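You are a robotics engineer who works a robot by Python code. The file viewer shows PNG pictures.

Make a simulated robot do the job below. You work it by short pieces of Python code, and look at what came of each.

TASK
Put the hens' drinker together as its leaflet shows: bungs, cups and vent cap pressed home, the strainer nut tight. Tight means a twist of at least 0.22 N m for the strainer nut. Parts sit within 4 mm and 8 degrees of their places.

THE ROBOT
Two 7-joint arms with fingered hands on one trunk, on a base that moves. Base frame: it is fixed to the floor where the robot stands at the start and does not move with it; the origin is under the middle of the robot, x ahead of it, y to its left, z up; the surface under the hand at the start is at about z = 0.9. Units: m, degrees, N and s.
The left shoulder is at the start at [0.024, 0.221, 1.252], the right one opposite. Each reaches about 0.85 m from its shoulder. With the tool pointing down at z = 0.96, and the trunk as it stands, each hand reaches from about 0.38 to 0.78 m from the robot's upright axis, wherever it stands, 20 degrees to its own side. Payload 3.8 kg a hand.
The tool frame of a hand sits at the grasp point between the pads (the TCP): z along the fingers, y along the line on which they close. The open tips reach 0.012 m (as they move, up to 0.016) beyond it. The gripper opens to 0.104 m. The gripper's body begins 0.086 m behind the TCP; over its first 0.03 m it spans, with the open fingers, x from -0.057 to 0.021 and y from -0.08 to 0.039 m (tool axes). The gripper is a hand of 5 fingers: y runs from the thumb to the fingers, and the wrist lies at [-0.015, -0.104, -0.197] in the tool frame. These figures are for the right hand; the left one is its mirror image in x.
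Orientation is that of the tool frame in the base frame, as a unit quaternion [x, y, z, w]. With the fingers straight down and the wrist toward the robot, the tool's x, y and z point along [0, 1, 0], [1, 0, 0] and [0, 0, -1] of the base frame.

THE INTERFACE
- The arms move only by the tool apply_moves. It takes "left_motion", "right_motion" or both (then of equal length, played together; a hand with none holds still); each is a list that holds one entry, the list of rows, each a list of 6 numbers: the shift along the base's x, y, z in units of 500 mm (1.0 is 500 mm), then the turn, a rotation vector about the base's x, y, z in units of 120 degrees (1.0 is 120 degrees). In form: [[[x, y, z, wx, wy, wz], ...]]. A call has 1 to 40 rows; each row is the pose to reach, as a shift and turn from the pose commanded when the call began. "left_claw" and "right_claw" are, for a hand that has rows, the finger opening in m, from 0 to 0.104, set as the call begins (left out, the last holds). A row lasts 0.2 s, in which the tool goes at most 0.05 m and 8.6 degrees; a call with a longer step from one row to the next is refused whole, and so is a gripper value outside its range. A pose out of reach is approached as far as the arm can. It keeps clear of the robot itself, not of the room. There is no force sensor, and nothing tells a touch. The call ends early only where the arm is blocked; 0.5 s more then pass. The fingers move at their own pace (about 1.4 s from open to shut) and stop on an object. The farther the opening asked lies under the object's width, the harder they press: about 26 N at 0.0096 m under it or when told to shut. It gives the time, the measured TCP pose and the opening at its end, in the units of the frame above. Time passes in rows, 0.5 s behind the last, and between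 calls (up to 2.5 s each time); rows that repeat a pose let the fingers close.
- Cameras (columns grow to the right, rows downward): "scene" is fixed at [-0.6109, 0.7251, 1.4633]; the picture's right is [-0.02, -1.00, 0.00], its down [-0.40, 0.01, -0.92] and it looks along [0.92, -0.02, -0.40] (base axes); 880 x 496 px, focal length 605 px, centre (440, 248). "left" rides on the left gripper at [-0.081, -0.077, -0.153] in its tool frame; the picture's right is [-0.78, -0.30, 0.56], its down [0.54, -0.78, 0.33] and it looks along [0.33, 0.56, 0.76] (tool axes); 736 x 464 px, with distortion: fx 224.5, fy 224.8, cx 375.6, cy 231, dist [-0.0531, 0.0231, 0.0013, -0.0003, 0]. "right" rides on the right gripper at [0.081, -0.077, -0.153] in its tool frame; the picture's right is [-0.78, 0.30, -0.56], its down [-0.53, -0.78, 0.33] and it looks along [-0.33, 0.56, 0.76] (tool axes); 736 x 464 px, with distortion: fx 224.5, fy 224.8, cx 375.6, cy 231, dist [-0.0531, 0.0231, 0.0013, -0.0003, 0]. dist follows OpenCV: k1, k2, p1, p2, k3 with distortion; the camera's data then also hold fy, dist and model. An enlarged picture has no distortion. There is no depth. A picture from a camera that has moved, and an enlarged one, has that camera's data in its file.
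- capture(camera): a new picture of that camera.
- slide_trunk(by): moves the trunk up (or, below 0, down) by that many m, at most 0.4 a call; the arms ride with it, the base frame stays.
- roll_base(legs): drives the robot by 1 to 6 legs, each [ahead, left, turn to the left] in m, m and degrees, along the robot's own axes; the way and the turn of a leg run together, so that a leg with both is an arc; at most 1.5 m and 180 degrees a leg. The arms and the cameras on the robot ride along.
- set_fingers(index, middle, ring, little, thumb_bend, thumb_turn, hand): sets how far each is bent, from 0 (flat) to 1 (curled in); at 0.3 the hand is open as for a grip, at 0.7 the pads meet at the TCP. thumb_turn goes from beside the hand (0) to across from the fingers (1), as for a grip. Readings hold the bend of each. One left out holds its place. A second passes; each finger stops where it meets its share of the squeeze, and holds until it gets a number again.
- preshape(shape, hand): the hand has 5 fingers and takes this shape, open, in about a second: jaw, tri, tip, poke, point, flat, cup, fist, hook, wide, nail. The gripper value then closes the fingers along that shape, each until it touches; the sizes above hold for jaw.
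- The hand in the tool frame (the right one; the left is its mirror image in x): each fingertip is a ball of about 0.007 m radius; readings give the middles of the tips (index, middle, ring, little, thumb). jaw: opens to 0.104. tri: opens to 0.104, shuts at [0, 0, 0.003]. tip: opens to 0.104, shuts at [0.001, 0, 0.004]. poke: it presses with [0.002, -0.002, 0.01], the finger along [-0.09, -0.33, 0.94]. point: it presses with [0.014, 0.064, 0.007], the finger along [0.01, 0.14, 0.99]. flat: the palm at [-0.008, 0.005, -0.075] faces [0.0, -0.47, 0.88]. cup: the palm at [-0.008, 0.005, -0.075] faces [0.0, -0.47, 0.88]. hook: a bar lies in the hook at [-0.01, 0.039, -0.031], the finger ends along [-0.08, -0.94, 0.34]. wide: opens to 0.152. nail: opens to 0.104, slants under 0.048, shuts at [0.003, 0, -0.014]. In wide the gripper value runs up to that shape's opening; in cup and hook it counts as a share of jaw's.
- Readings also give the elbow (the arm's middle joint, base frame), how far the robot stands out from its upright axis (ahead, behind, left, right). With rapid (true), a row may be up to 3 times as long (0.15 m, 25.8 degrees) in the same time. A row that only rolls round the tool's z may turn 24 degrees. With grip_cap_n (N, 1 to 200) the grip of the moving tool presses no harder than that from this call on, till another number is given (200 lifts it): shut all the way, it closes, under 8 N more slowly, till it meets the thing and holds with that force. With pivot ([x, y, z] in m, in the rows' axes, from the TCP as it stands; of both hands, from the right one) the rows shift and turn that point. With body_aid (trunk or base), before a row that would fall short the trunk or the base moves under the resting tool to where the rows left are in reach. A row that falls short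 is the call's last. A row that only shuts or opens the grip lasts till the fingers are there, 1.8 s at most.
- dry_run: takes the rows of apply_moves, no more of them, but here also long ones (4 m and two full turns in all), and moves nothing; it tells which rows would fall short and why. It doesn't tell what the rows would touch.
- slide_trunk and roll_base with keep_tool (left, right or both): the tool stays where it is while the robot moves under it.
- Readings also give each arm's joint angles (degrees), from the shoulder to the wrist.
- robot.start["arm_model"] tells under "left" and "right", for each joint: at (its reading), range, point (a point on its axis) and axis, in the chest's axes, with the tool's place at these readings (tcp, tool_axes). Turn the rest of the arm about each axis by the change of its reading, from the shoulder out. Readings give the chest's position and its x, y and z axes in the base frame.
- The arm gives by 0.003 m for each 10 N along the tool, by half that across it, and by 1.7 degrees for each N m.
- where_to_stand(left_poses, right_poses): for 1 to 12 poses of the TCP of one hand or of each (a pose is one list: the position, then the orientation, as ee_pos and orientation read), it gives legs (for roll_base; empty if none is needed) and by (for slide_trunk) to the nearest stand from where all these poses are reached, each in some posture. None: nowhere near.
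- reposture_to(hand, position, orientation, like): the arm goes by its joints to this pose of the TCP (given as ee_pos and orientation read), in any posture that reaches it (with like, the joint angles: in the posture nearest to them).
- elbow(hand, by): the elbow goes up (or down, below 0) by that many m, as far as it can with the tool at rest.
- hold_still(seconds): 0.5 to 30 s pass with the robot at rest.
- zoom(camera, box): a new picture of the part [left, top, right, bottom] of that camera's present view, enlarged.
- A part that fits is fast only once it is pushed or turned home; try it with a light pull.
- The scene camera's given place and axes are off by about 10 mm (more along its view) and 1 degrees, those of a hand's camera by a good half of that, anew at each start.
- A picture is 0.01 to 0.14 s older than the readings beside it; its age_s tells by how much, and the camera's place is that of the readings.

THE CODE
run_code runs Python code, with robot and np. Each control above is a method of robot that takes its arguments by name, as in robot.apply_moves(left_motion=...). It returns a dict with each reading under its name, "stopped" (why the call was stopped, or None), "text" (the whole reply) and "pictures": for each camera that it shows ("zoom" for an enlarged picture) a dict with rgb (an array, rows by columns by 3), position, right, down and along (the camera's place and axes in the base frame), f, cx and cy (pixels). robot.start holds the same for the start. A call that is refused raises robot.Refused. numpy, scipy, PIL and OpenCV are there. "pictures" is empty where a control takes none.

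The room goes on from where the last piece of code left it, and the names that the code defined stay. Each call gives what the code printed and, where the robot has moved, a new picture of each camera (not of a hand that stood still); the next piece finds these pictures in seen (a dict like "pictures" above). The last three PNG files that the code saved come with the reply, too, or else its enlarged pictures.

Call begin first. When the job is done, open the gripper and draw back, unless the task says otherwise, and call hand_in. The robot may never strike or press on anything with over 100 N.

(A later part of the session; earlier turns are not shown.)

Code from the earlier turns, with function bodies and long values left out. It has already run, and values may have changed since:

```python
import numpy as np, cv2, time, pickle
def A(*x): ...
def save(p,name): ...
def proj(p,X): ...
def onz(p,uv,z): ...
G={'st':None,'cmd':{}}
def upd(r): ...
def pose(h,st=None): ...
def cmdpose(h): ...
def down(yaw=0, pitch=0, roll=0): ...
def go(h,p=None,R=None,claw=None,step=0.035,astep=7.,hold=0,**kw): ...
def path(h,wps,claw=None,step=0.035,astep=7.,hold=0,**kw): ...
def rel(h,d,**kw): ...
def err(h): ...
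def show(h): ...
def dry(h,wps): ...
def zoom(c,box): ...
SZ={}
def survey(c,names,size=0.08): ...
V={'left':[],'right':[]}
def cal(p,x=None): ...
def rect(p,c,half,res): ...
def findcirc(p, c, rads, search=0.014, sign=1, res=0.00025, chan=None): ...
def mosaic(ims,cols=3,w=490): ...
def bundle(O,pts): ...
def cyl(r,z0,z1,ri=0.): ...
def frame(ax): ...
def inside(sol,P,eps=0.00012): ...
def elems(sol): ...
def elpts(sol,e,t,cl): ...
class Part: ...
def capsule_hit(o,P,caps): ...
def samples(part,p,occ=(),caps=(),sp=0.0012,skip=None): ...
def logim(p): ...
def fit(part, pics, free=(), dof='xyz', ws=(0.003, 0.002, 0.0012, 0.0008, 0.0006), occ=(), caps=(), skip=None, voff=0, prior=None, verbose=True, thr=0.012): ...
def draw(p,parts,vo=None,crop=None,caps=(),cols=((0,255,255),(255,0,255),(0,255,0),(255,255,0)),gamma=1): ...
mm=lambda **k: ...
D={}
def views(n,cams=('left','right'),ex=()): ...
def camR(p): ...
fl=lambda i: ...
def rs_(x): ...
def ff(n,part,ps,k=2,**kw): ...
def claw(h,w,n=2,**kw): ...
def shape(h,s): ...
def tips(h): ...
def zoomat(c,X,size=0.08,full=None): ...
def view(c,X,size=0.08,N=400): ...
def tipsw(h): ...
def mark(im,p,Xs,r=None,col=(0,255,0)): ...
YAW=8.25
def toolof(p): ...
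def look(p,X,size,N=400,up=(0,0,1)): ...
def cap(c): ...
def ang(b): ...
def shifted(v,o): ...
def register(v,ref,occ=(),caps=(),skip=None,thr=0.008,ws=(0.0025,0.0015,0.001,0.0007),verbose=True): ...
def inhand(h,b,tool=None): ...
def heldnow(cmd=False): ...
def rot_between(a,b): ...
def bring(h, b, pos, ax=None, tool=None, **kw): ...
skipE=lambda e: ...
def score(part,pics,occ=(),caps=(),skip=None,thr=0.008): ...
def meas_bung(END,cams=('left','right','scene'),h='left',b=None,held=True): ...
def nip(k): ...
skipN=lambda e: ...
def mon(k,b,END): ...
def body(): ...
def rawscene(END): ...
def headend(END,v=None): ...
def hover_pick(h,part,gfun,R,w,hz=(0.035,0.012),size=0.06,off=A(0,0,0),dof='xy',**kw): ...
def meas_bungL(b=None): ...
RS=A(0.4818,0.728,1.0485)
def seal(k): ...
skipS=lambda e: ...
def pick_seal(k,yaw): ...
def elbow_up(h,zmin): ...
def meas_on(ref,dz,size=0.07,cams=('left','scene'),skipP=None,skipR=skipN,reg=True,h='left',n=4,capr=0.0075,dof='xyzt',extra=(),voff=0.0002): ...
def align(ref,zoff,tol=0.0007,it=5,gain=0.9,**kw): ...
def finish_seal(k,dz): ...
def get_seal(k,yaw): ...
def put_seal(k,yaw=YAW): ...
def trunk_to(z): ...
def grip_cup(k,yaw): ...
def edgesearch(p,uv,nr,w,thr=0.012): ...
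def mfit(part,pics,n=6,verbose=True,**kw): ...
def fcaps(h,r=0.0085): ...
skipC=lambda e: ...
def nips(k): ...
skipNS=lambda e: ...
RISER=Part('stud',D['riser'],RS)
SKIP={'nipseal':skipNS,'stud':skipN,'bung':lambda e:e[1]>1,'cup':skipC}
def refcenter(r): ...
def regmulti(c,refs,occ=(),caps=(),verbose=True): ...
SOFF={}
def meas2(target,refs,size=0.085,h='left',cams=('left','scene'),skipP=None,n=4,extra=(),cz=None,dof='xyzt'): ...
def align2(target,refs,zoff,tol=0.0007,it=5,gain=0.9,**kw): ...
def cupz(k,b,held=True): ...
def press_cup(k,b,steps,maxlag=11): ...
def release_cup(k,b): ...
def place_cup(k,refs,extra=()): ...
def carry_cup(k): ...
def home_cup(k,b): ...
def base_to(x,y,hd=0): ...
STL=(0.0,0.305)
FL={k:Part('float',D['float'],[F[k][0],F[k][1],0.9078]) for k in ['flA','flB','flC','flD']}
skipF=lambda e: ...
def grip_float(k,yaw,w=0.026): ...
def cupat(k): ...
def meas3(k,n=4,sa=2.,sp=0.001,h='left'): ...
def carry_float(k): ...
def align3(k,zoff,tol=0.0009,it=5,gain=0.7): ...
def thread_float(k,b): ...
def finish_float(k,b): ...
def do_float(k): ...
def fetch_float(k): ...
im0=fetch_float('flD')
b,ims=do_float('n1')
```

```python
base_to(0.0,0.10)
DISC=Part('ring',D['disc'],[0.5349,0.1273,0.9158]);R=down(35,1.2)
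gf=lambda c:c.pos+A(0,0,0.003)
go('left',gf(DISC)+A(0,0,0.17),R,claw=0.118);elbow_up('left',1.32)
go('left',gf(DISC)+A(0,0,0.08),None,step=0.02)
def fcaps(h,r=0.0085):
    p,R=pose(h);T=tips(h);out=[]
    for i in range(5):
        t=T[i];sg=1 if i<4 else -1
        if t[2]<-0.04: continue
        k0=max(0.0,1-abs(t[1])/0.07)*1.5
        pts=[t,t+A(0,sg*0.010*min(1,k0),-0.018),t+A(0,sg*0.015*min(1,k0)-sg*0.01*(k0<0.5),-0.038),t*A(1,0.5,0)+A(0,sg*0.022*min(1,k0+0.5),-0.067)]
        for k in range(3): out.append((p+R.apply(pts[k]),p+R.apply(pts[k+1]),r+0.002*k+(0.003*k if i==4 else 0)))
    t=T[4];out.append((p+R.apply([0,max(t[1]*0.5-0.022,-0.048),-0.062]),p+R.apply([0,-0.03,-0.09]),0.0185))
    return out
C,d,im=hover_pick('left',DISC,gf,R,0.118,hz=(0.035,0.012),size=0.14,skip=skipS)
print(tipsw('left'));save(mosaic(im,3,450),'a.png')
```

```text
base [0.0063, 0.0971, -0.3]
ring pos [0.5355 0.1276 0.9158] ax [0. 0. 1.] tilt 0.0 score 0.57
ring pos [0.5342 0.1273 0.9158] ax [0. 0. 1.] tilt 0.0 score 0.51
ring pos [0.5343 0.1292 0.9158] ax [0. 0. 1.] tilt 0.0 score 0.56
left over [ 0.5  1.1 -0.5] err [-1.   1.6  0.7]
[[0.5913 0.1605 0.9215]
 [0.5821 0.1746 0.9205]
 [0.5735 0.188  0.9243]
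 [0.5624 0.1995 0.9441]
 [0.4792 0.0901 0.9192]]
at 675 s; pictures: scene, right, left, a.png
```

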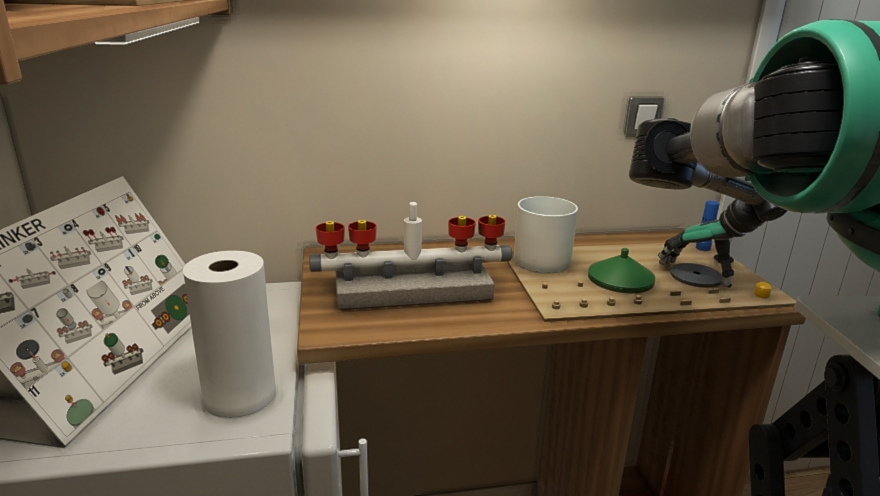

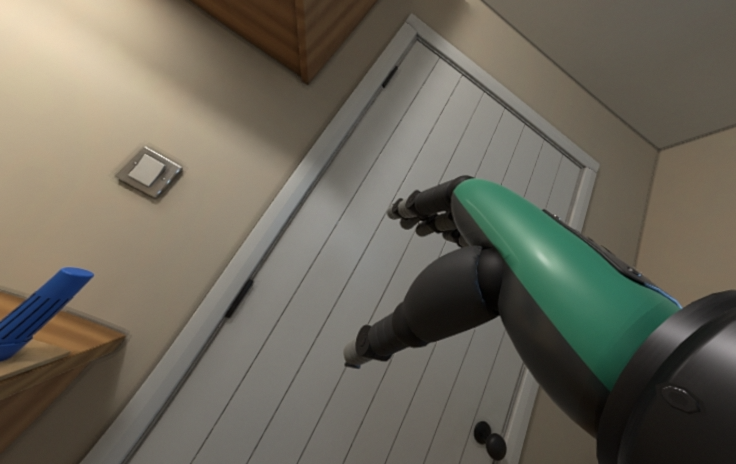

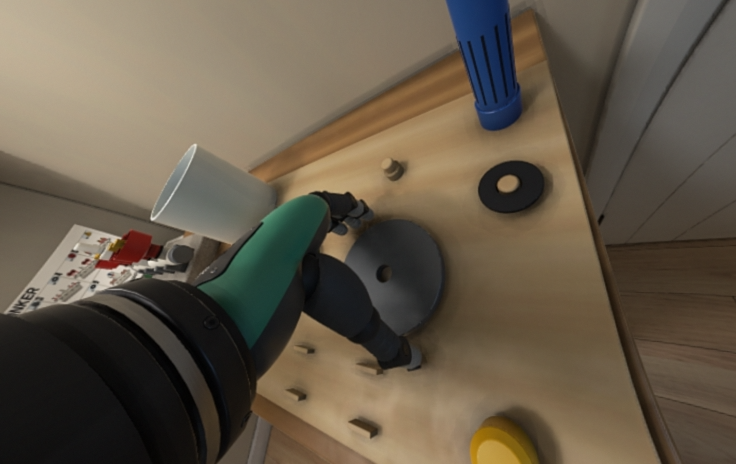

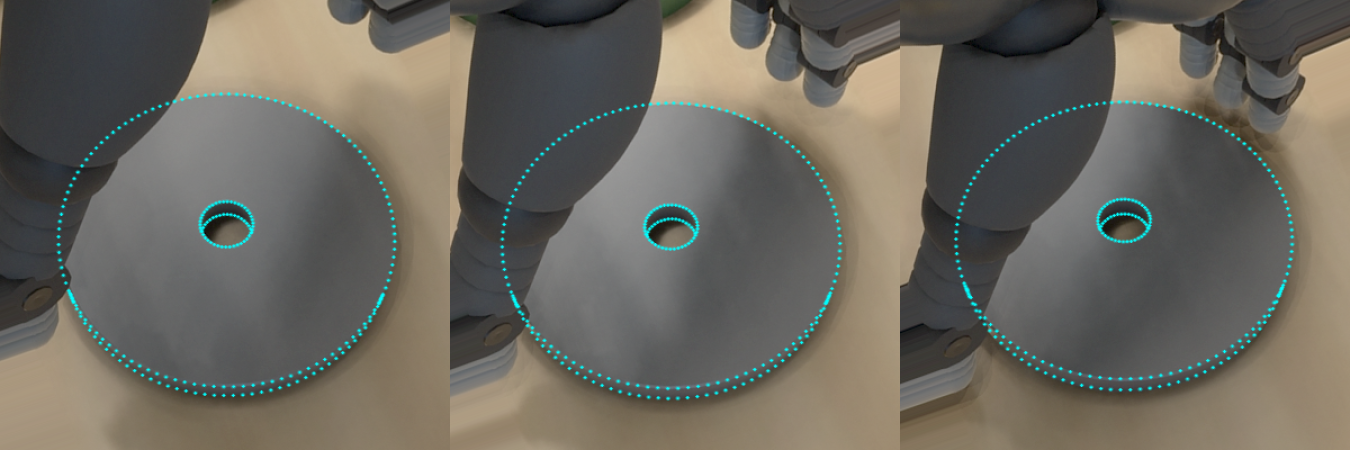

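```python
rel('left',[0.0003,0.0005,-0.002],hold=1)
claw('left',0.0,8,grip_cap_n=14);print(tips('left')*1000,err('left')[0],G['st']['left_gripper_width']);print(tipsw('left')[:,2])
v0=view('scene',DISC.pos,0.16,450)
z0=pose('left')[0][2];rel('left',[0,0,0.015],step=0.003,hold=1);cap('left')
C2=C.copy();C2.pos[2]+=pose('left')[0][2]-z0
vs=[view('left',C2.pos,0.14,450),view('scene',C2.pos,0.16,450)]
C2=mfit(C2,vs,n=5,dof='xyzt',voff=0.0005,caps=fcaps('left'),skip=skipS);inhand('left',C2)
save(mosaic([255*(v0['rgb']/255.)**0.6]+[draw(v,C2,gamma=0.6) for v in vs],3,450),'a.png');print(tips('left')*1000)
```

```text
[[ -5.8  52.8   3.2]
 [ 11.2  52.5   2.5]
 [ 28.   48.    0.8]
 [ 43.2  47.3 -14.6]
 [  0.3 -59.5   2.4]] [0.0761 0.9461 1.2898] 0.0967
[0.9154 0.9161 0.9177 0.933  0.9138]
ring pos [0.5338 0.1269 0.9282] ax [-0.049  0.042  0.998] tilt 3.7 score 0.70
[[ -5.8  52.8   3.2]
 [ 11.2  52.5   2.5]
 [ 27.2  47.5   1.7]
 [ 43.2  47.3 -14.6]
 [  0.3 -59.5   2.4]]
at 679 s; pictures: scene, left, a.png
```

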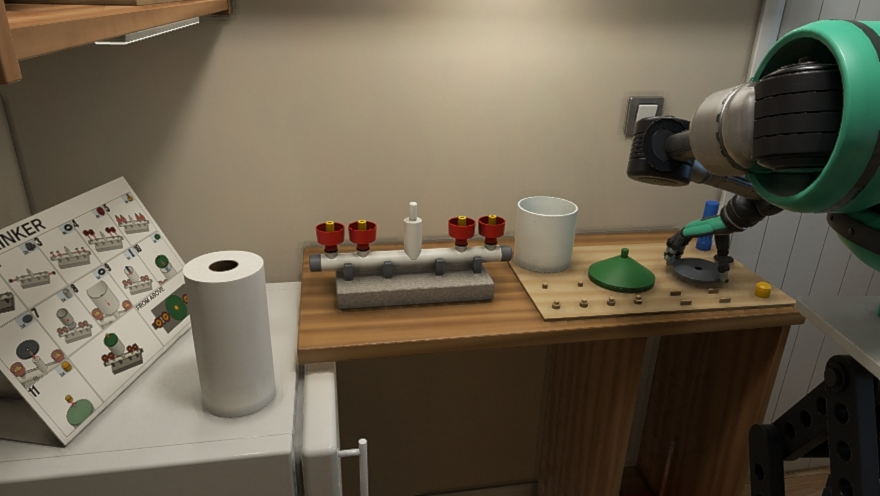

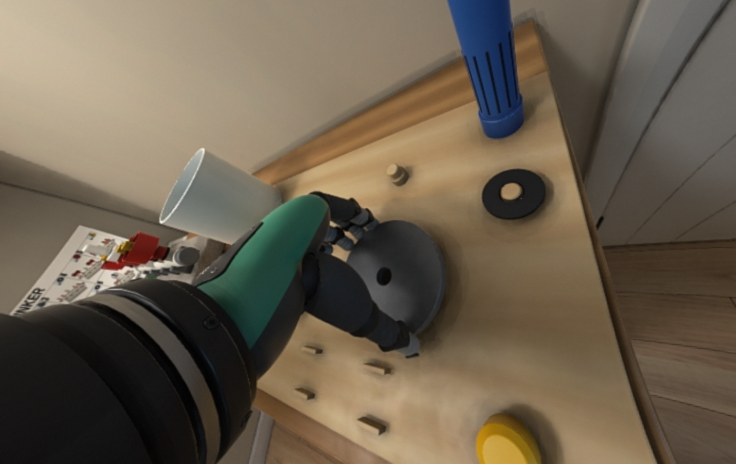

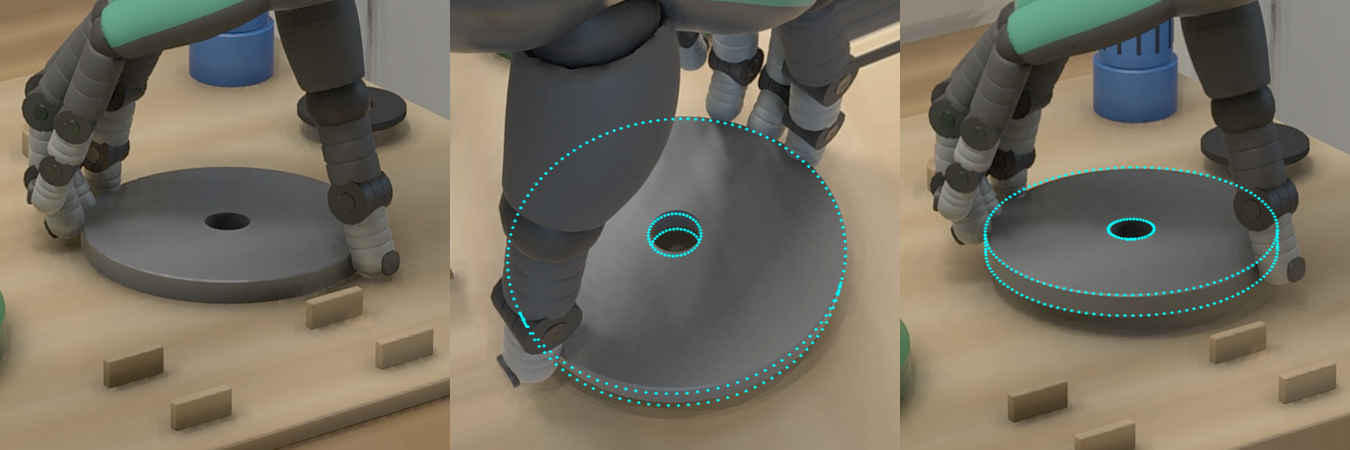

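```python
l0=(G['held'][2].copy(),G['held'][3].copy())
upd(robot.hold_still(seconds=8))
rel('left',[0,0,0.02],step=0.02);rel('left',[0,0,-0.02],step=0.02,hold=1);cap('left')
C2=heldnow();vs=[view('left',C2.pos,0.14,450),view('scene',C2.pos,0.16,450)]
C2=mfit(C2,vs,n=5,dof='xyzt',voff=0.0007,caps=fcaps('left'),skip=skipS);inhand('left',C2)
print(l0,G['held'][2:],C2.vo*1000);print((tipsw('left')-C2.pos)@frame(C2.ax)*1000)
save(mosaic([draw(v,C2,o,gamma=0.6) for v,o in zip(vs,C2.vo)],2,450),'a.png')
```

```text
ring pos [0.5328 0.1266 0.9296] ax [-0.048  0.054  0.997] tilt 4.2 score 0.69
(array([-0.0002, -0.0028,  0.0034]), array([ 0.058 ,  0.0042, -0.9983])) (array([ 0.0008, -0.0019,  0.0022]), array([ 0.0697,  0.0127, -0.9975])) [[-0.312  -0.5689 -0.0848]
 [ 0.3105  0.5682  0.0861]]
[[ 48.2082  25.44    -1.6179]
 [ 39.0328  39.4811  -0.5411]
 [ 26.6908  50.2932   3.9293]
 [ 16.6685  61.7092  20.3003]
 [-46.6837 -34.3192  -0.4756]]
at 688 s; pictures: scene, a.png
```

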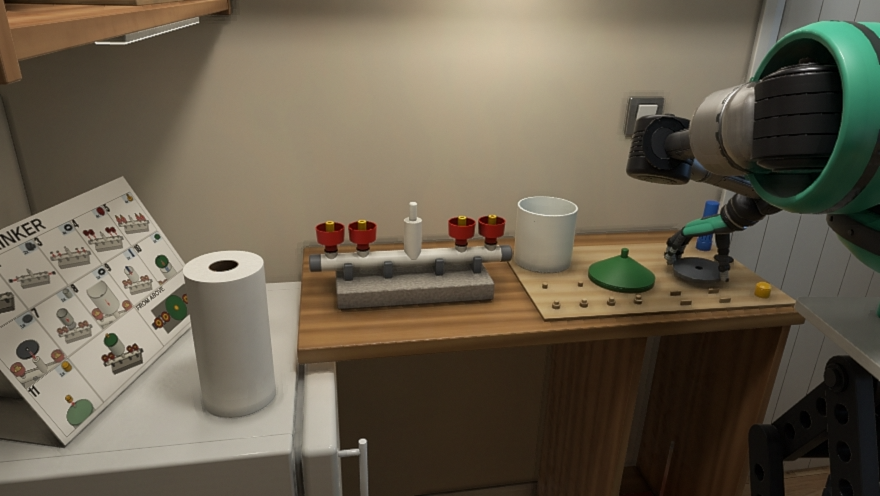

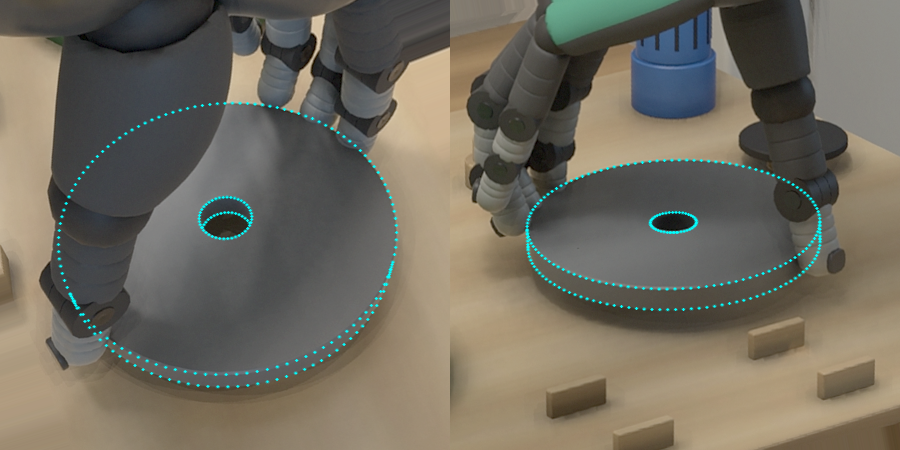

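```python
rel('left',[0,0,0.10],step=0.015);go('left',[0.45,0.30,1.15],down(YAW+10,1.2),step=0.025,astep=4)
base_to(*STL)
SOFF['cur']=regmulti('scene',[RISER])
path('left',[([0.46,0.62,1.16],down(YAW,1.2)),(RS+A(0,0,0.11),None)],step=0.025);elbow_up('left',1.35)
bring('left',heldnow(),RS+A(0,0,0.034+0.008+0.03),[0,0,1],step=0.015);show('left')
SKIP['ring']=skipS
b=meas2(RISER,[cupat('n2'),cupat('n1'),RISER],size=0.14,cz=-0.01,n=6);save(mosaic(G['ims'],2,480),'a.png')
```

```text
base [-0.0086, 0.3072, 0.1]
  reg scene [-0.05 -0.05 -0.13] ['stud [-0.5 -0.1  0. ] n246 0.74']
left pos [0.4836 0.7267 1.1221] err mm [0.3 0.4 0.2] deg [-0.2  0.1  0.2] w 0.0971 elb [0.0651, 0.8185, 1.3329] q [85.2, 84.0, -87.4, 107.5, 63.1, -58.6, 38.3]
  reg left [-0.88  0.03 -0.51] ['cup [-0.6  0.  -1.5] n309 0.93', 'cup [-0.6 -0.1 -1.7] n281 0.98']
ring pos [0.48   0.7261 1.1188] ax [-0.011  0.008  1.   ] tilt 0.8 score 0.75
  offset mm [-1.8  -1.91 70.28] tilt [-0.7  0.5] lag [0.3 0.4 0.2]
at 700 s; pictures: scene, right, left, a.png
```

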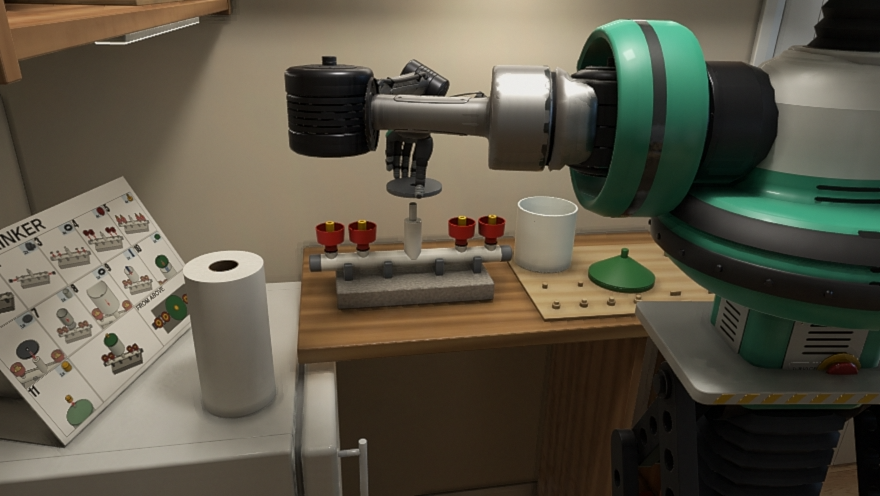

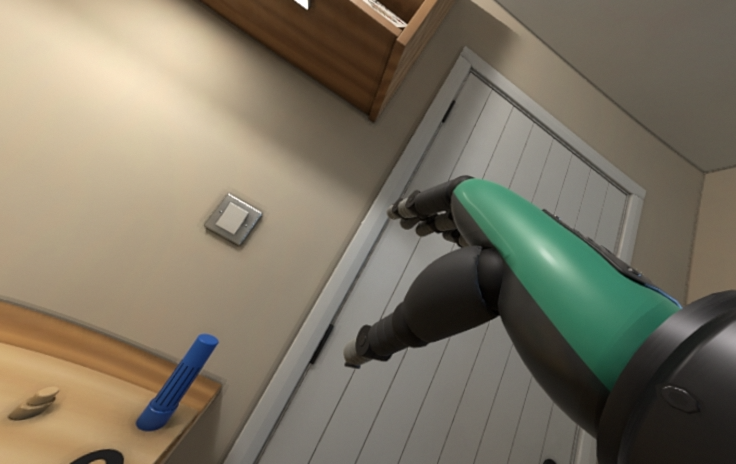

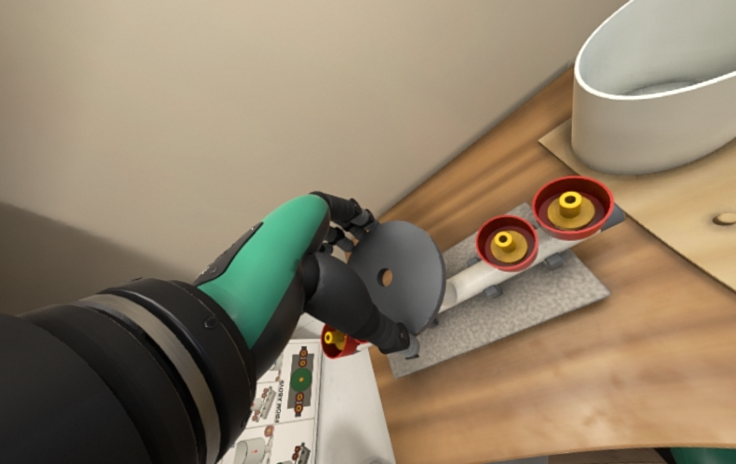

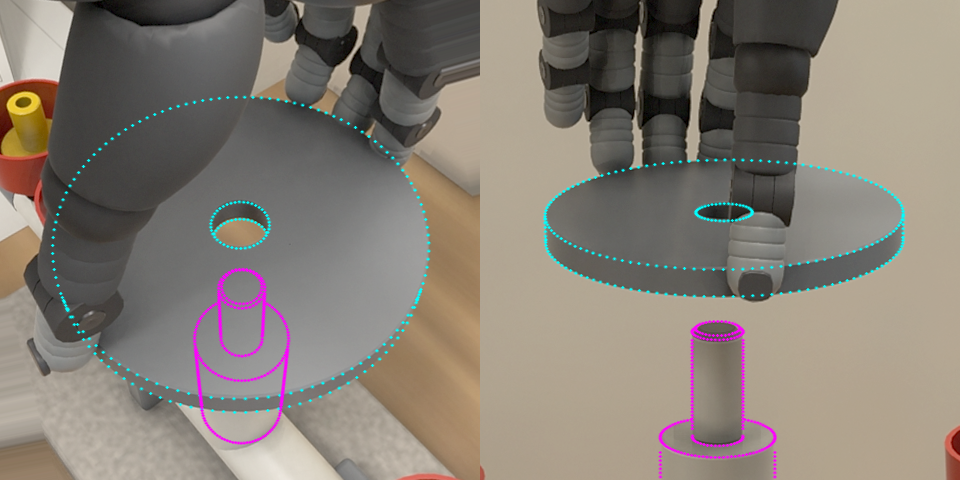

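```python
bring('left',b,RS+A(0,0,0.0455),[0,0,1],step=0.005)
b,ok=align2(RISER,[cupat('n2'),cupat('n1')],0.045,tol=0.0008,gain=0.7,size=0.14,cz=-0.01,n=3);print(ok)
v=shifted(view('left',RS+A(0,0,0.04),0.04,400),G['vs'][0]['position']-cal(cap('left'))['position'])
save(mosaic(G['ims']+[draw(v,[b,RISER],gamma=0.6)],3,450),'a.png')
```

```text
reg left [ 0.26  1.44 -0.2 ] ['cup [ 0.3  1.5 -0.4] n283 0.96']
ring pos [0.4817 0.7288 1.0945] ax [-0.002  0.     1.   ] tilt 0.1 score 0.78
  offset mm [-0.05  0.83 45.97] tilt [-0.1  0. ] lag [ 0.6  1.3 -0.6]
  reg left [ 0.16  1.35 -0.13] ['cup [ 0.4  1.4 -0.9] n309 0.93', 'cup [ 0.5  1.2 -1. ] n282 0.95']
ring pos [0.4819 0.7285 1.0939] ax [-0.002  0.007  1.   ] tilt 0.4 score 0.77
  offset mm [ 0.09  0.49 45.43] tilt [-0.1  0.4] lag [0.7 1.8 0.3]
True
at 702 s; pictures: scene, left, a.png
```

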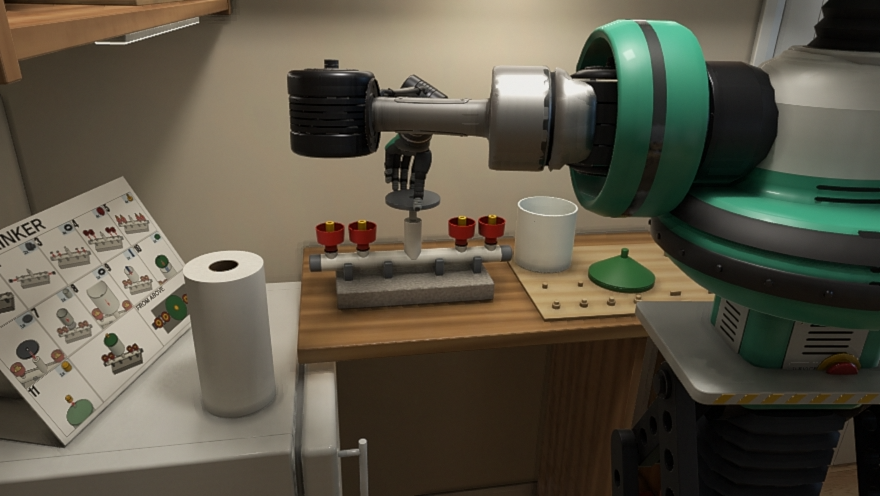

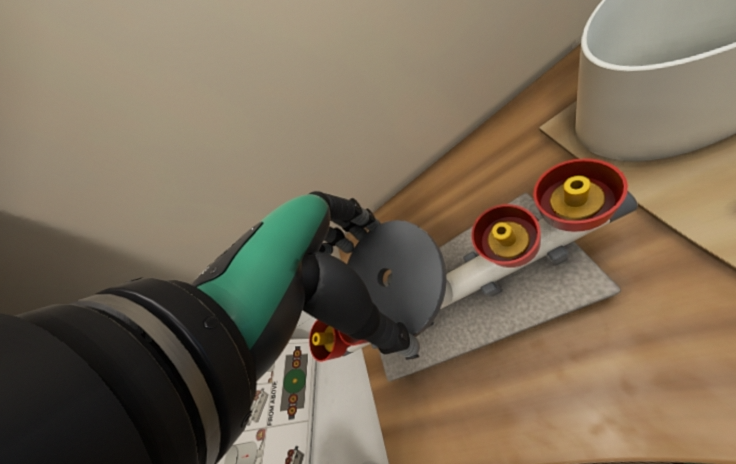

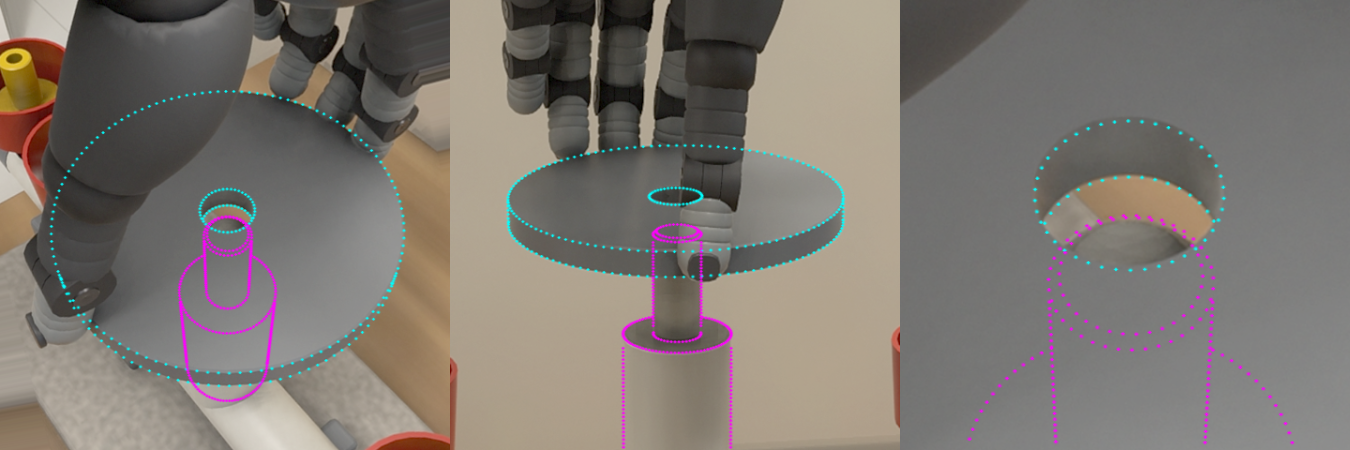

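```python
ims=[]
for dz in (0.011,0.012,0.0125):
    o=b.pos-RS
    rel('left',[-o[0]*0.5,-o[1]*0.5,-dz],step=0.0015,hold=1);z=heldnow().pos[2]
    b=meas2(RISER,[cupat('n2'),cupat('n1')],size=0.14,cz=0,n=3);ims=G['ims']
    if b.tilt()>4 or b.pos[2]-z>0.003 or err('left')[0][2]>3.5: print('resistance');break
save(mosaic(ims,2,450),'a.png')
```

```text
reg left [0.09 0.31 0.08] ['cup [ 0.2  0.3 -0.1] n300 0.93', 'cup [ 0.2  0.2 -0.4] n285 0.96']
ring pos [0.4823 0.7277 1.0825] ax [-0.003  0.007  1.   ] tilt 0.4 score 0.80
  offset mm [ 0.45 -0.27 33.97] tilt [-0.2  0.4] lag [ 0.1  1.1 -1.3]
  reg left [-0.94  0.48 -0.31] ['cup [-0.8  0.5 -0.7] n302 0.92', 'cup [-0.8  0.4 -0.8] n289 0.97']
ring pos [0.4819 0.728  1.0711] ax [-0.008  0.036  0.999] tilt 2.1 score 0.82
  offset mm [ 0.12 -0.01 22.61] tilt [-0.4  2. ] lag [ 1.5  1.1 -0.4]
  reg left [-1.07 -0.96 -0.86] ['cup [-0.8 -1.  -1.7] n297 0.92', 'cup [-0.7 -1.2 -1.9] n293 0.97']
ring pos [0.4814 0.7279 1.0579] ax [-0.007  0.03   1.   ] tilt 1.8 score 0.80
  offset mm [-0.4  -0.1   9.39] tilt [-0.4  1.7] lag [ 0.7  0.9 -1. ]
at 708 s; pictures: scene, left, a.png
```

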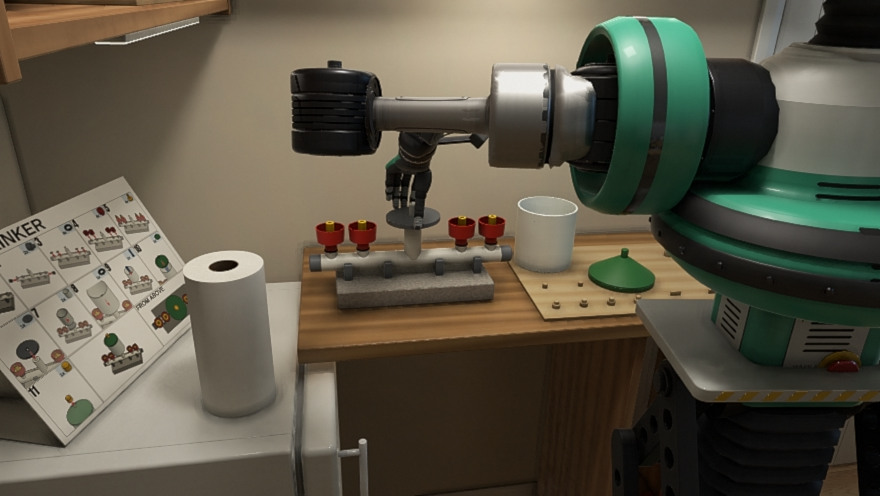

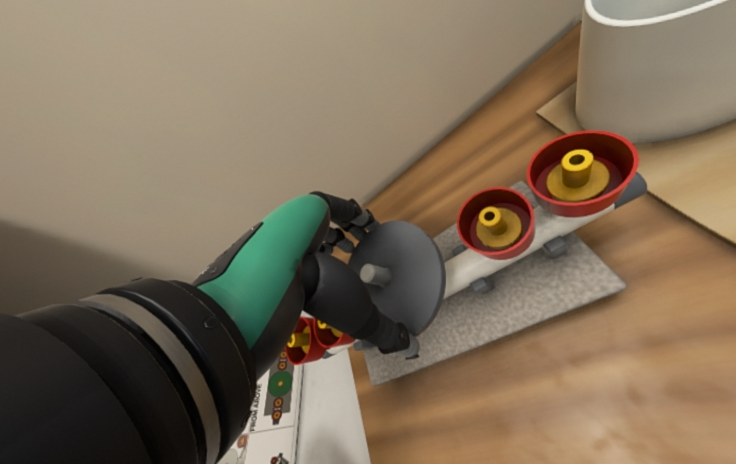

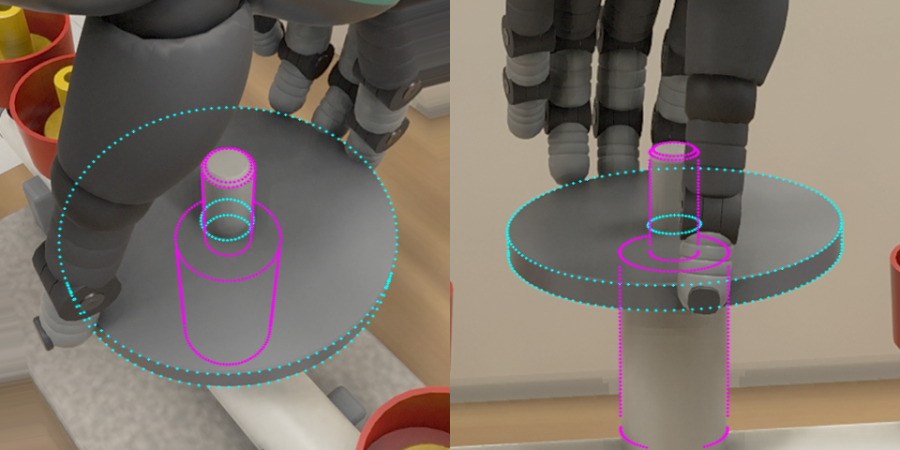

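```python
rel('left',[0,0,-0.001]);claw('left',0.125,5);rel('left',[0,0,0.05],step=0.008);rel('left',[0,0,0.05],step=0.025,hold=1)
cp=fcaps('left');X=RS+A(0,0,0.012)
vs=[shifted(view('left',X,0.13,450),regmulti('left',[cupat('n2'),cupat('n1')],[],cp)),shifted(view('scene',X,0.13,450),SOFF['cur'])]
DS=mfit(Part('ring',D['disc'],RS+A(0,0,0.008)),vs,n=3,dof='xyzt',caps=cp,skip=skipS,occ=[RISER],voff=0.0002);print((DS.pos-RS)*1000)
st=mfit(RISER,vs,n=3,dof='xyz',caps=cp,skip=lambda e:e[1]==0 or e[:3]==('c',1,0),occ=[DS],voff=0.0002);print((st.pos-RS)*1000)
save(mosaic([draw(v,[DS,st],gamma=0.7) for v in vs],2,450),'a.png')
```

```text
reg left [-0.39 -0.52  0.28] ['cup [-0.3 -0.5  0. ] n323 0.98', 'cup [-0.4 -0.6  0.2] n289 0.98']
ring pos [0.4812 0.7276 1.0572] ax [-0.005  0.001  1.   ] tilt 0.3 score 0.79
[-0.64   -0.402   8.6884]
stud pos [0.4819 0.7279 1.0479] ax [0. 0. 1.] tilt 0.0 score 0.60
[ 0.0949 -0.0682 -0.5781]
at 713 s; pictures: scene, left, a.png
```

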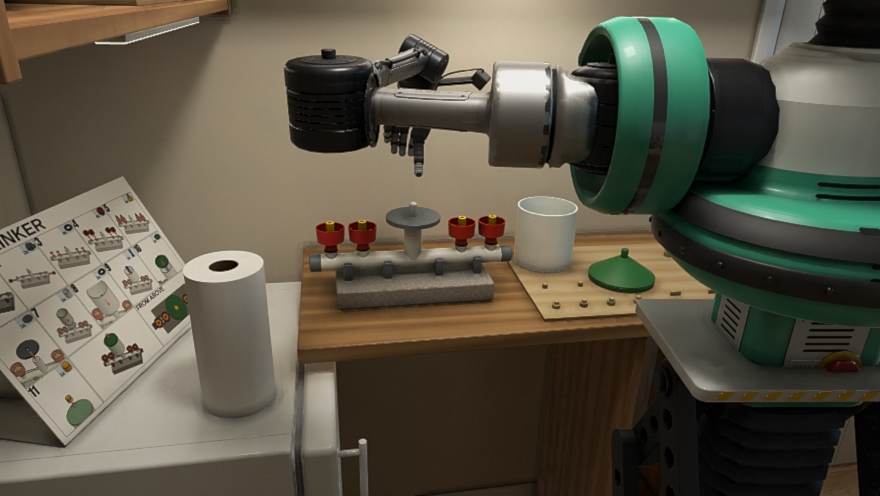

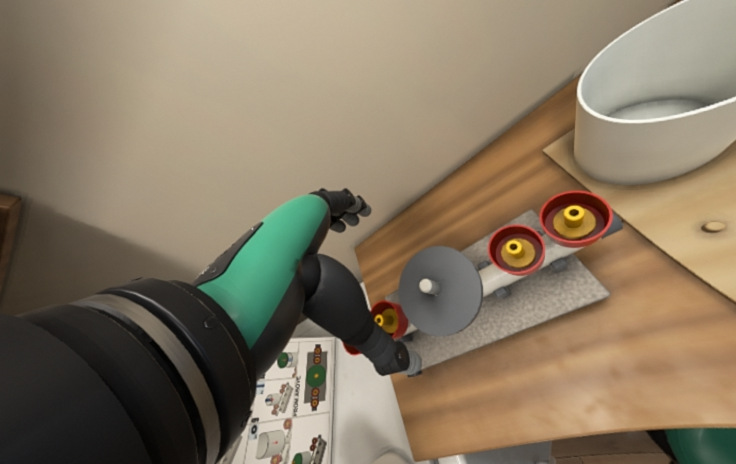

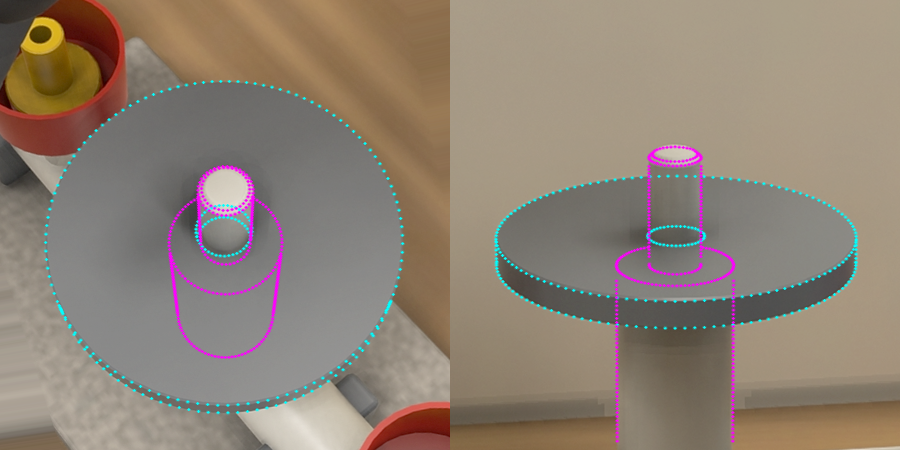

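```python
path('left',[([0.45,0.70,1.18],down(YAW)),([0.50,0.56,1.15],down(YAW))])
shape('left','tri');claw('left',0.044,3)
OBS2=([0.49,0.28,1.27],down(45,80))
print(dry('right',[OBS2]).split('\n')[0])
go('right',*OBS2,hold=1);show('right')
SIL=[]
for yaw in (8,30,55,80,55,8,-15,-40,-65,-90):
    go('left',[0.50,0.56,1.15],down(yaw),hold=1)
    if G['fail']: break
    if any(abs(s[0]-yaw)<1 for s in SIL): continue
    v=view('right',pose('left')[0]+A(0,0,0.06),0.22,550);SIL.append((yaw,v,pose('left')))
go('left',[0.50,0.56,1.15],down(YAW))
save(mosaic([s[1] for s in sorted(SIL,key=lambda s:s[0])],4,380),'a.png')
```

```text
every row is in reach
right pos [0.4891 0.2822 1.268 ] err mm [-0.9  2.2 -2. ] deg [-0.1  0.1  0.2] w 0.1037 elb [0.0909, -0.065, 1.106] q [14.8, 33.8, -26.7, 117.8, -2.4, 8.0, 44.3]
at 738 s; pictures: scene, right, left, a.png
```

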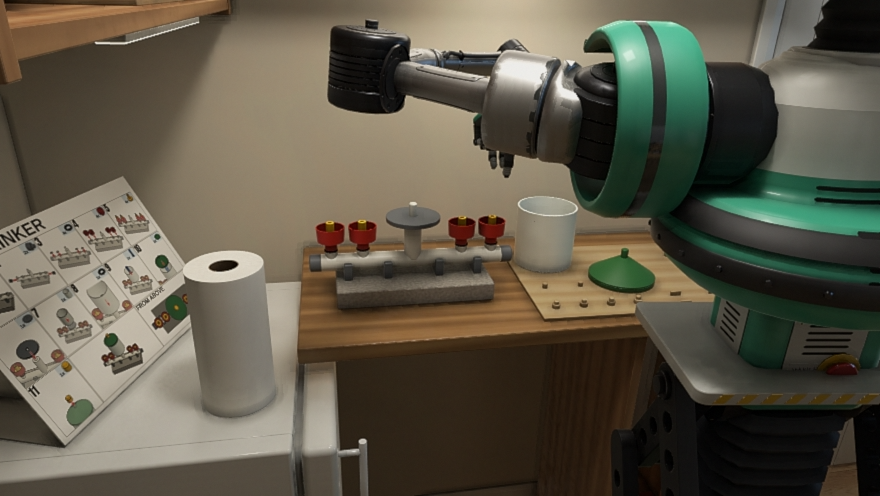

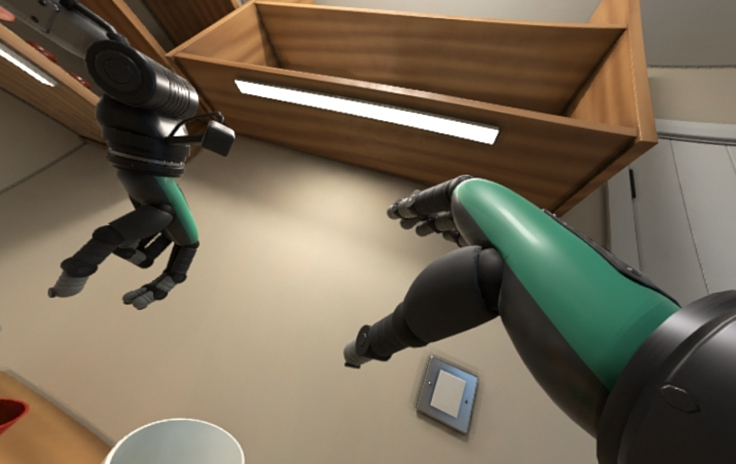

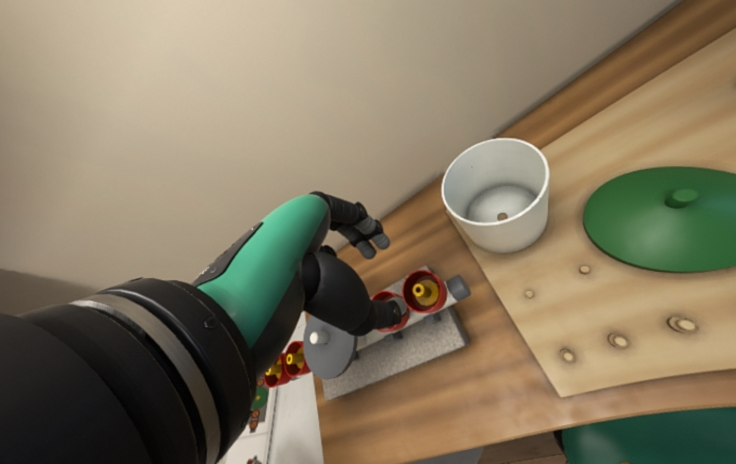

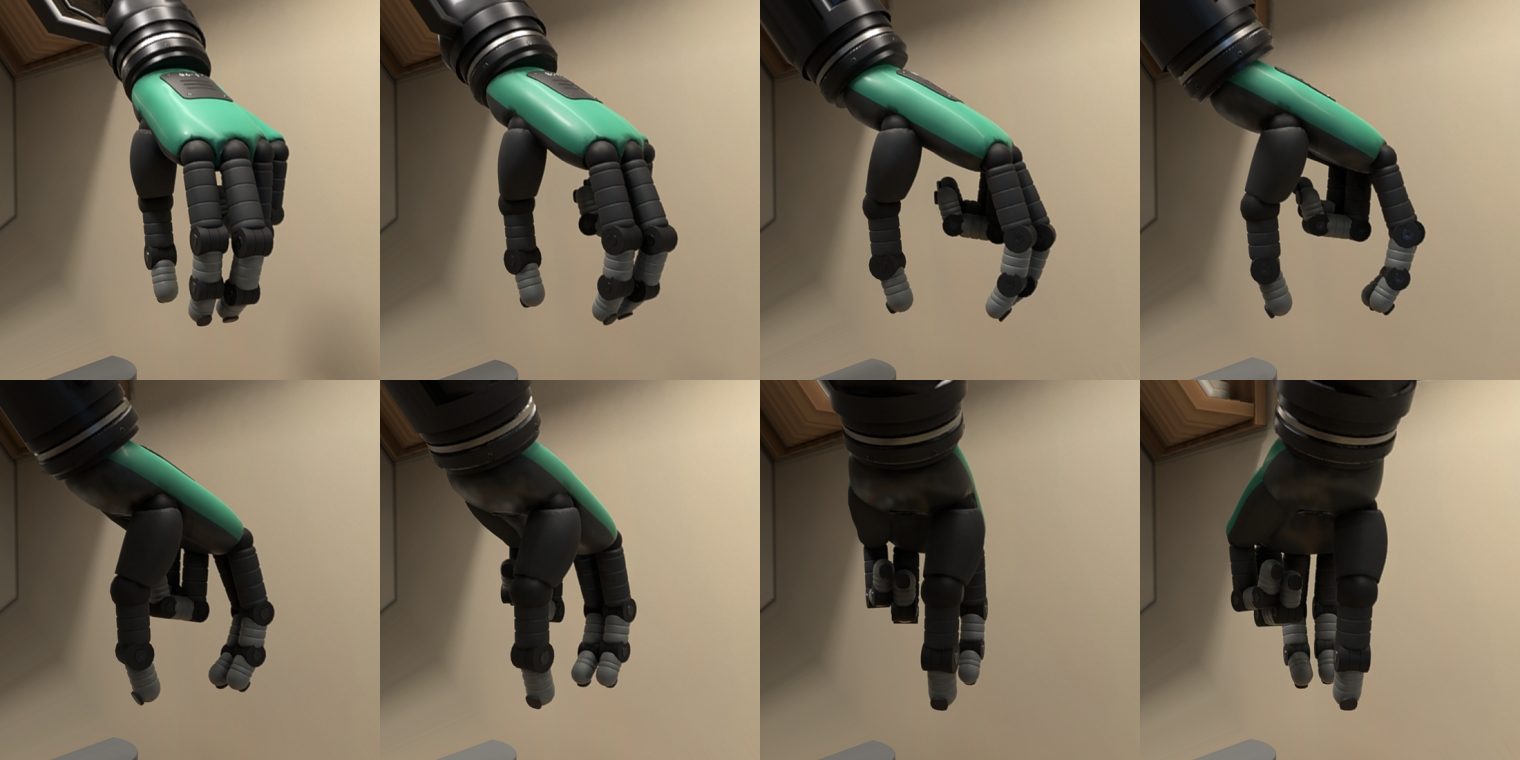

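```python
def handmask(v):
    c=cv2.GaussianBlur(v['rgb'].astype(np.float32),(0,0),0.8)
    wall=(c[...,0]>1.22*c[...,2]+2)&(c[...,0]>c[...,1])&(c[...,0]>42)
    m=(~wall).astype(np.uint8);m=cv2.morphologyEx(m,cv2.MORPH_CLOSE,np.ones((5,5),np.uint8))
    return m>0
gx,gy,gz=np.arange(-0.07,0.08,0.0015),np.arange(-0.12,0.08,0.0015),np.arange(-0.135,0.02,0.0015)
VOX=np.stack(np.meshgrid(gx,gy,gz,indexing='ij'),-1).reshape(-1,3);keep=np.ones(len(VOX),bool);ms=[]
for yaw,v,(tp,tR) in SIL:
    m=handmask(v);ms.append(np.repeat(m[...,None],3,2)*255)
    idx=np.where(keep)[0];uv=np.round(proj(v,tp+tR.apply(VOX[idx]))).astype(int);ins=(uv>=0).all(1)&(uv<550).all(1)
    k=np.ones(len(idx),bool);k[ins]=m[uv[ins,1],uv[ins,0]];keep[idx]=k
HP=VOX[keep];print(len(HP))
for z in np.arange(0,-0.131,-0.01):
    s=HP[np.abs(HP[:,2]-z)<0.001];r=np.hypot(s[:,0],s[:,1]);i=r.argmax()
    print('z %.0f x %.0f..%.0f y %.0f..%.0f rmax %.1f at'%(z*1000,s[:,0].min()*1000,s[:,0].max()*1000,s[:,1].min()*1000,s[:,1].max()*1000,r[i]*1000),(s[i,:2]*1000).round())
def clearance(pitch,roll,depth,c=A(0,0,0.0035)):
    Q=(down(0,pitch,roll)).apply(HP-c);m=Q[:,2]<depth
    return 60-np.hypot(Q[m,0],Q[m,1]).max()*1000
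for depth in (0.095,0.100,0.105,0.11):
    print('depth',depth,'rows pitch, cols roll 0,3,6,9,12')
    for pt in (0,-3,-6,-9): print('  ',pt,[round(clearance(pt,r,depth),1) for r in (0,3,6,9,12)])
save(mosaic(ms,8,190),'a.png')
```

```text
93183
z 0 x -14..17 y -39..42 rmax 42.0 at [ 2. 42.]
z -10 x -16..16 y -43..51 rmax 52.2 at [11. 51.]
z -20 x -16..16 y -45..54 rmax 55.4 at [13. 54.]
z -30 x -16..38 y -46..59 rmax 59.3 at [10. 59.]
z -40 x -17..53 y -48..56 rmax 58.0 at [17. 56.]
z -50 x -17..53 y -51..53 rmax 55.1 at [53. 15.]
z -60 x -20..53 y -48..48 rmax 56.0 at [53. 18.]
z -70 x -20..55 y -46..44 rmax 57.4 at [55. 18.]
z -80 x -20..58 y -43..41 rmax 59.4 at [58. 15.]
z -90 x -20..58 y -40..35 rmax 57.5 at [58.  0.]
z -100 x -17..53 y -55..23 rmax 58.2 at [ 53. -24.]
z -110 x -16..50 y -66..9 rmax 72.7 at [ 34. -64.]
z -120 x -11..74 y -100..-10 rmax 124.8 at [  74. -100.]
z -130 x -10..74 y -111..-31 rmax 133.4 at [  74. -111.]
depth 0.095 rows pitch, cols roll 0,3,6,9,12
   0 [np.float64(-0.5), np.float64(-0.1), np.float64(0.3), np.float64(0.7), np.float64(1.0)]
   -3 [np.float64(-2.4), np.float64(-1.9), np.float64(-1.6), np.float64(-1.2), np.float64(-1.0)]
   -6 [np.float64(-4.1), np.float64(-3.7), np.float64(-3.3), np.float64(-3.1), np.float64(-2.8)]
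   -9 [np.float64(-5.6), np.float64(-5.3), np.float64(-5.0), np.float64(-4.7), np.float64(-4.5)]
depth 0.1 rows pitch, cols roll 0,3,6,9,12
   0 [np.float64(-0.5), np.float64(-0.1), np.float64(0.3), np.float64(0.7), np.float64(1.0)]
   -3 [np.float64(-2.4), np.float64(-1.9), np.float64(-1.6), np.float64(-1.2), np.float64(-1.0)]
   -6 [np.float64(-4.1), np.float64(-3.7), np.float64(-3.3), np.float64(-3.1), np.float64(-2.8)]
   -9 [np.float64(-5.6), np.float64(-5.3), np.float64(-5.0), np.float64(-4.7), np.float64(-4.5)]
depth 0.105 rows pitch, cols roll 0,3,6,9,12
   0 [np.float64(-0.5), np.float64(-0.1), np.float64(0.3), np.float64(0.7), np.float64(0.4)]
   -3 [np.float64(-2.4), np.float64(-1.9), np.float64(-1.6), np.float64(-1.2), np.float64(-1.0)]
   -6 [np.float64(-4.1), np.float64(-3.7), np.float64(-3.3), np.float64(-3.1), np.float64(-2.8)]
   -9 [np.float64(-5.6), np.float64(-5.3), np.float64(-5.0), np.float64(-4.7), np.float64(-4.5)]
depth 0.11 rows pitch, cols roll 0,3,6,9,12
   0 [np.float64(-6.0), np.float64(-3.5), np.float64(-2.0), np.float64(-3.9), np.float64(-6.0)]
   -3 [np.float64(-2.4), np.float64(-1.9), np.float64(-1.6), np.float64(-1.2), np.float64(-1.0)]
   -6 [np.float64(-4.1), np.float64(-3.7), np.float64(-3.3), np.float64(-3.1), np.float64(-2.8)]
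   -9 [np.float64(-5.6), np.float64(-5.3), np.float64(-5.0), np.float64(-4.7), np.float64(-4.5)]
at 738 s; pictures: a.png
```

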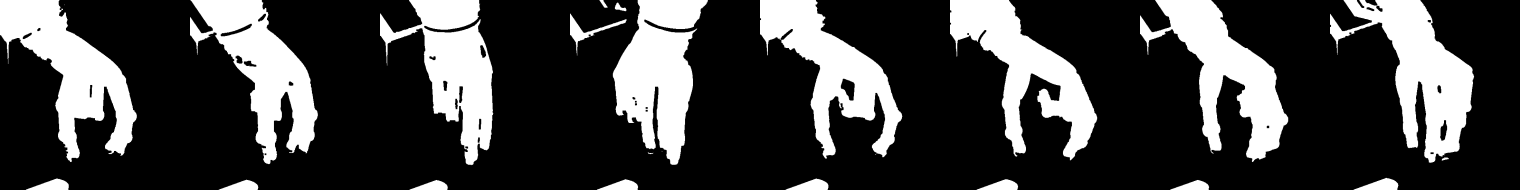

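```python
f2=cal(cap('right'))
go('right',[0.48,-0.12,1.20],down(20,70))
f1=cal(dict(position=None,**{})) if 0 else None
shape('left','wide');claw('left',0.146,3)
TANK=Part('tank',D['tank'],[0.6086,0.4425,0.908])
skipT=lambda e:e in(('c',1,0,'i'),('c',0,1,'o'),('c',0,0,'i'))
SKIP['tank']=skipT
gf=lambda c:c.pos+A(0,0,c.d['h']-0.009-0.003)
R=down(YAW,0)
go('left',gf(TANK)+A(0,0,0.10),R,hold=1);elbow_up('left',1.33)
vs=[view('left',TANK.pos+A(0,0,0.07),0.22,600),view('scene',TANK.pos+A(0,0,0.065),0.2,600),look(cal(V['left'][7]['tank']),TANK.pos+A(0,0,0.07),0.2,600),look(cal(SZ['c']),TANK.pos+A(0,0,0.065),0.2,600)]
tk=mfit(TANK,vs,n=3,dof='xy',free=('R','Ri','h','t','ri'),voff=0.0007,caps=fcaps('left'),skip=lambda e:e==('c',0,0,'i'));print({k:round(v*1000,2) for k,v in tk.d.items()},tk.vo*1000)
save(mosaic([draw(v,tk,o,gamma=0.8) for v,o in zip(vs,tk.vo)][:3],3,500),'a.png')
# shelf front-left lower corner / back corners from the observer picture
for nm,uv in dict(fl=(168,55),fr=(655,140),br=(558,217)).items(): print(nm,[onz(f2,uv,z).round(3) for z in (1.55,1.58,1.61)])
```

```text
tank pos [0.6077 0.4426 0.908 ] ax [0. 0. 1.] tilt 0.0 score 0.66
{'R': np.float64(63.14), 't': np.float64(2.32), 'ri': np.float64(8.3), 'h': np.float64(129.47), 'Ri': np.float64(60.04)} [[ 0.7963 -0.3891 -0.2836]
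 [ 0.1413 -0.0139 -0.2583]
 [-0.6791  0.3488  0.4658]
 [-0.2594  0.0535 -0.1703]]
fl [array([0.44 , 0.902, 1.55 ]), array([0.45 , 0.963, 1.58 ]), array([0.46 , 1.025, 1.61 ])]
fr [array([0.561, 0.055, 1.55 ]), array([0.582, 0.039, 1.58 ]), array([0.604, 0.023, 1.61 ])]
br [array([0.736, 0.078, 1.55 ]), array([0.773, 0.065, 1.58 ]), array([0.811, 0.051, 1.61 ])]
at 744 s; pictures: scene, right, left, a.png
```

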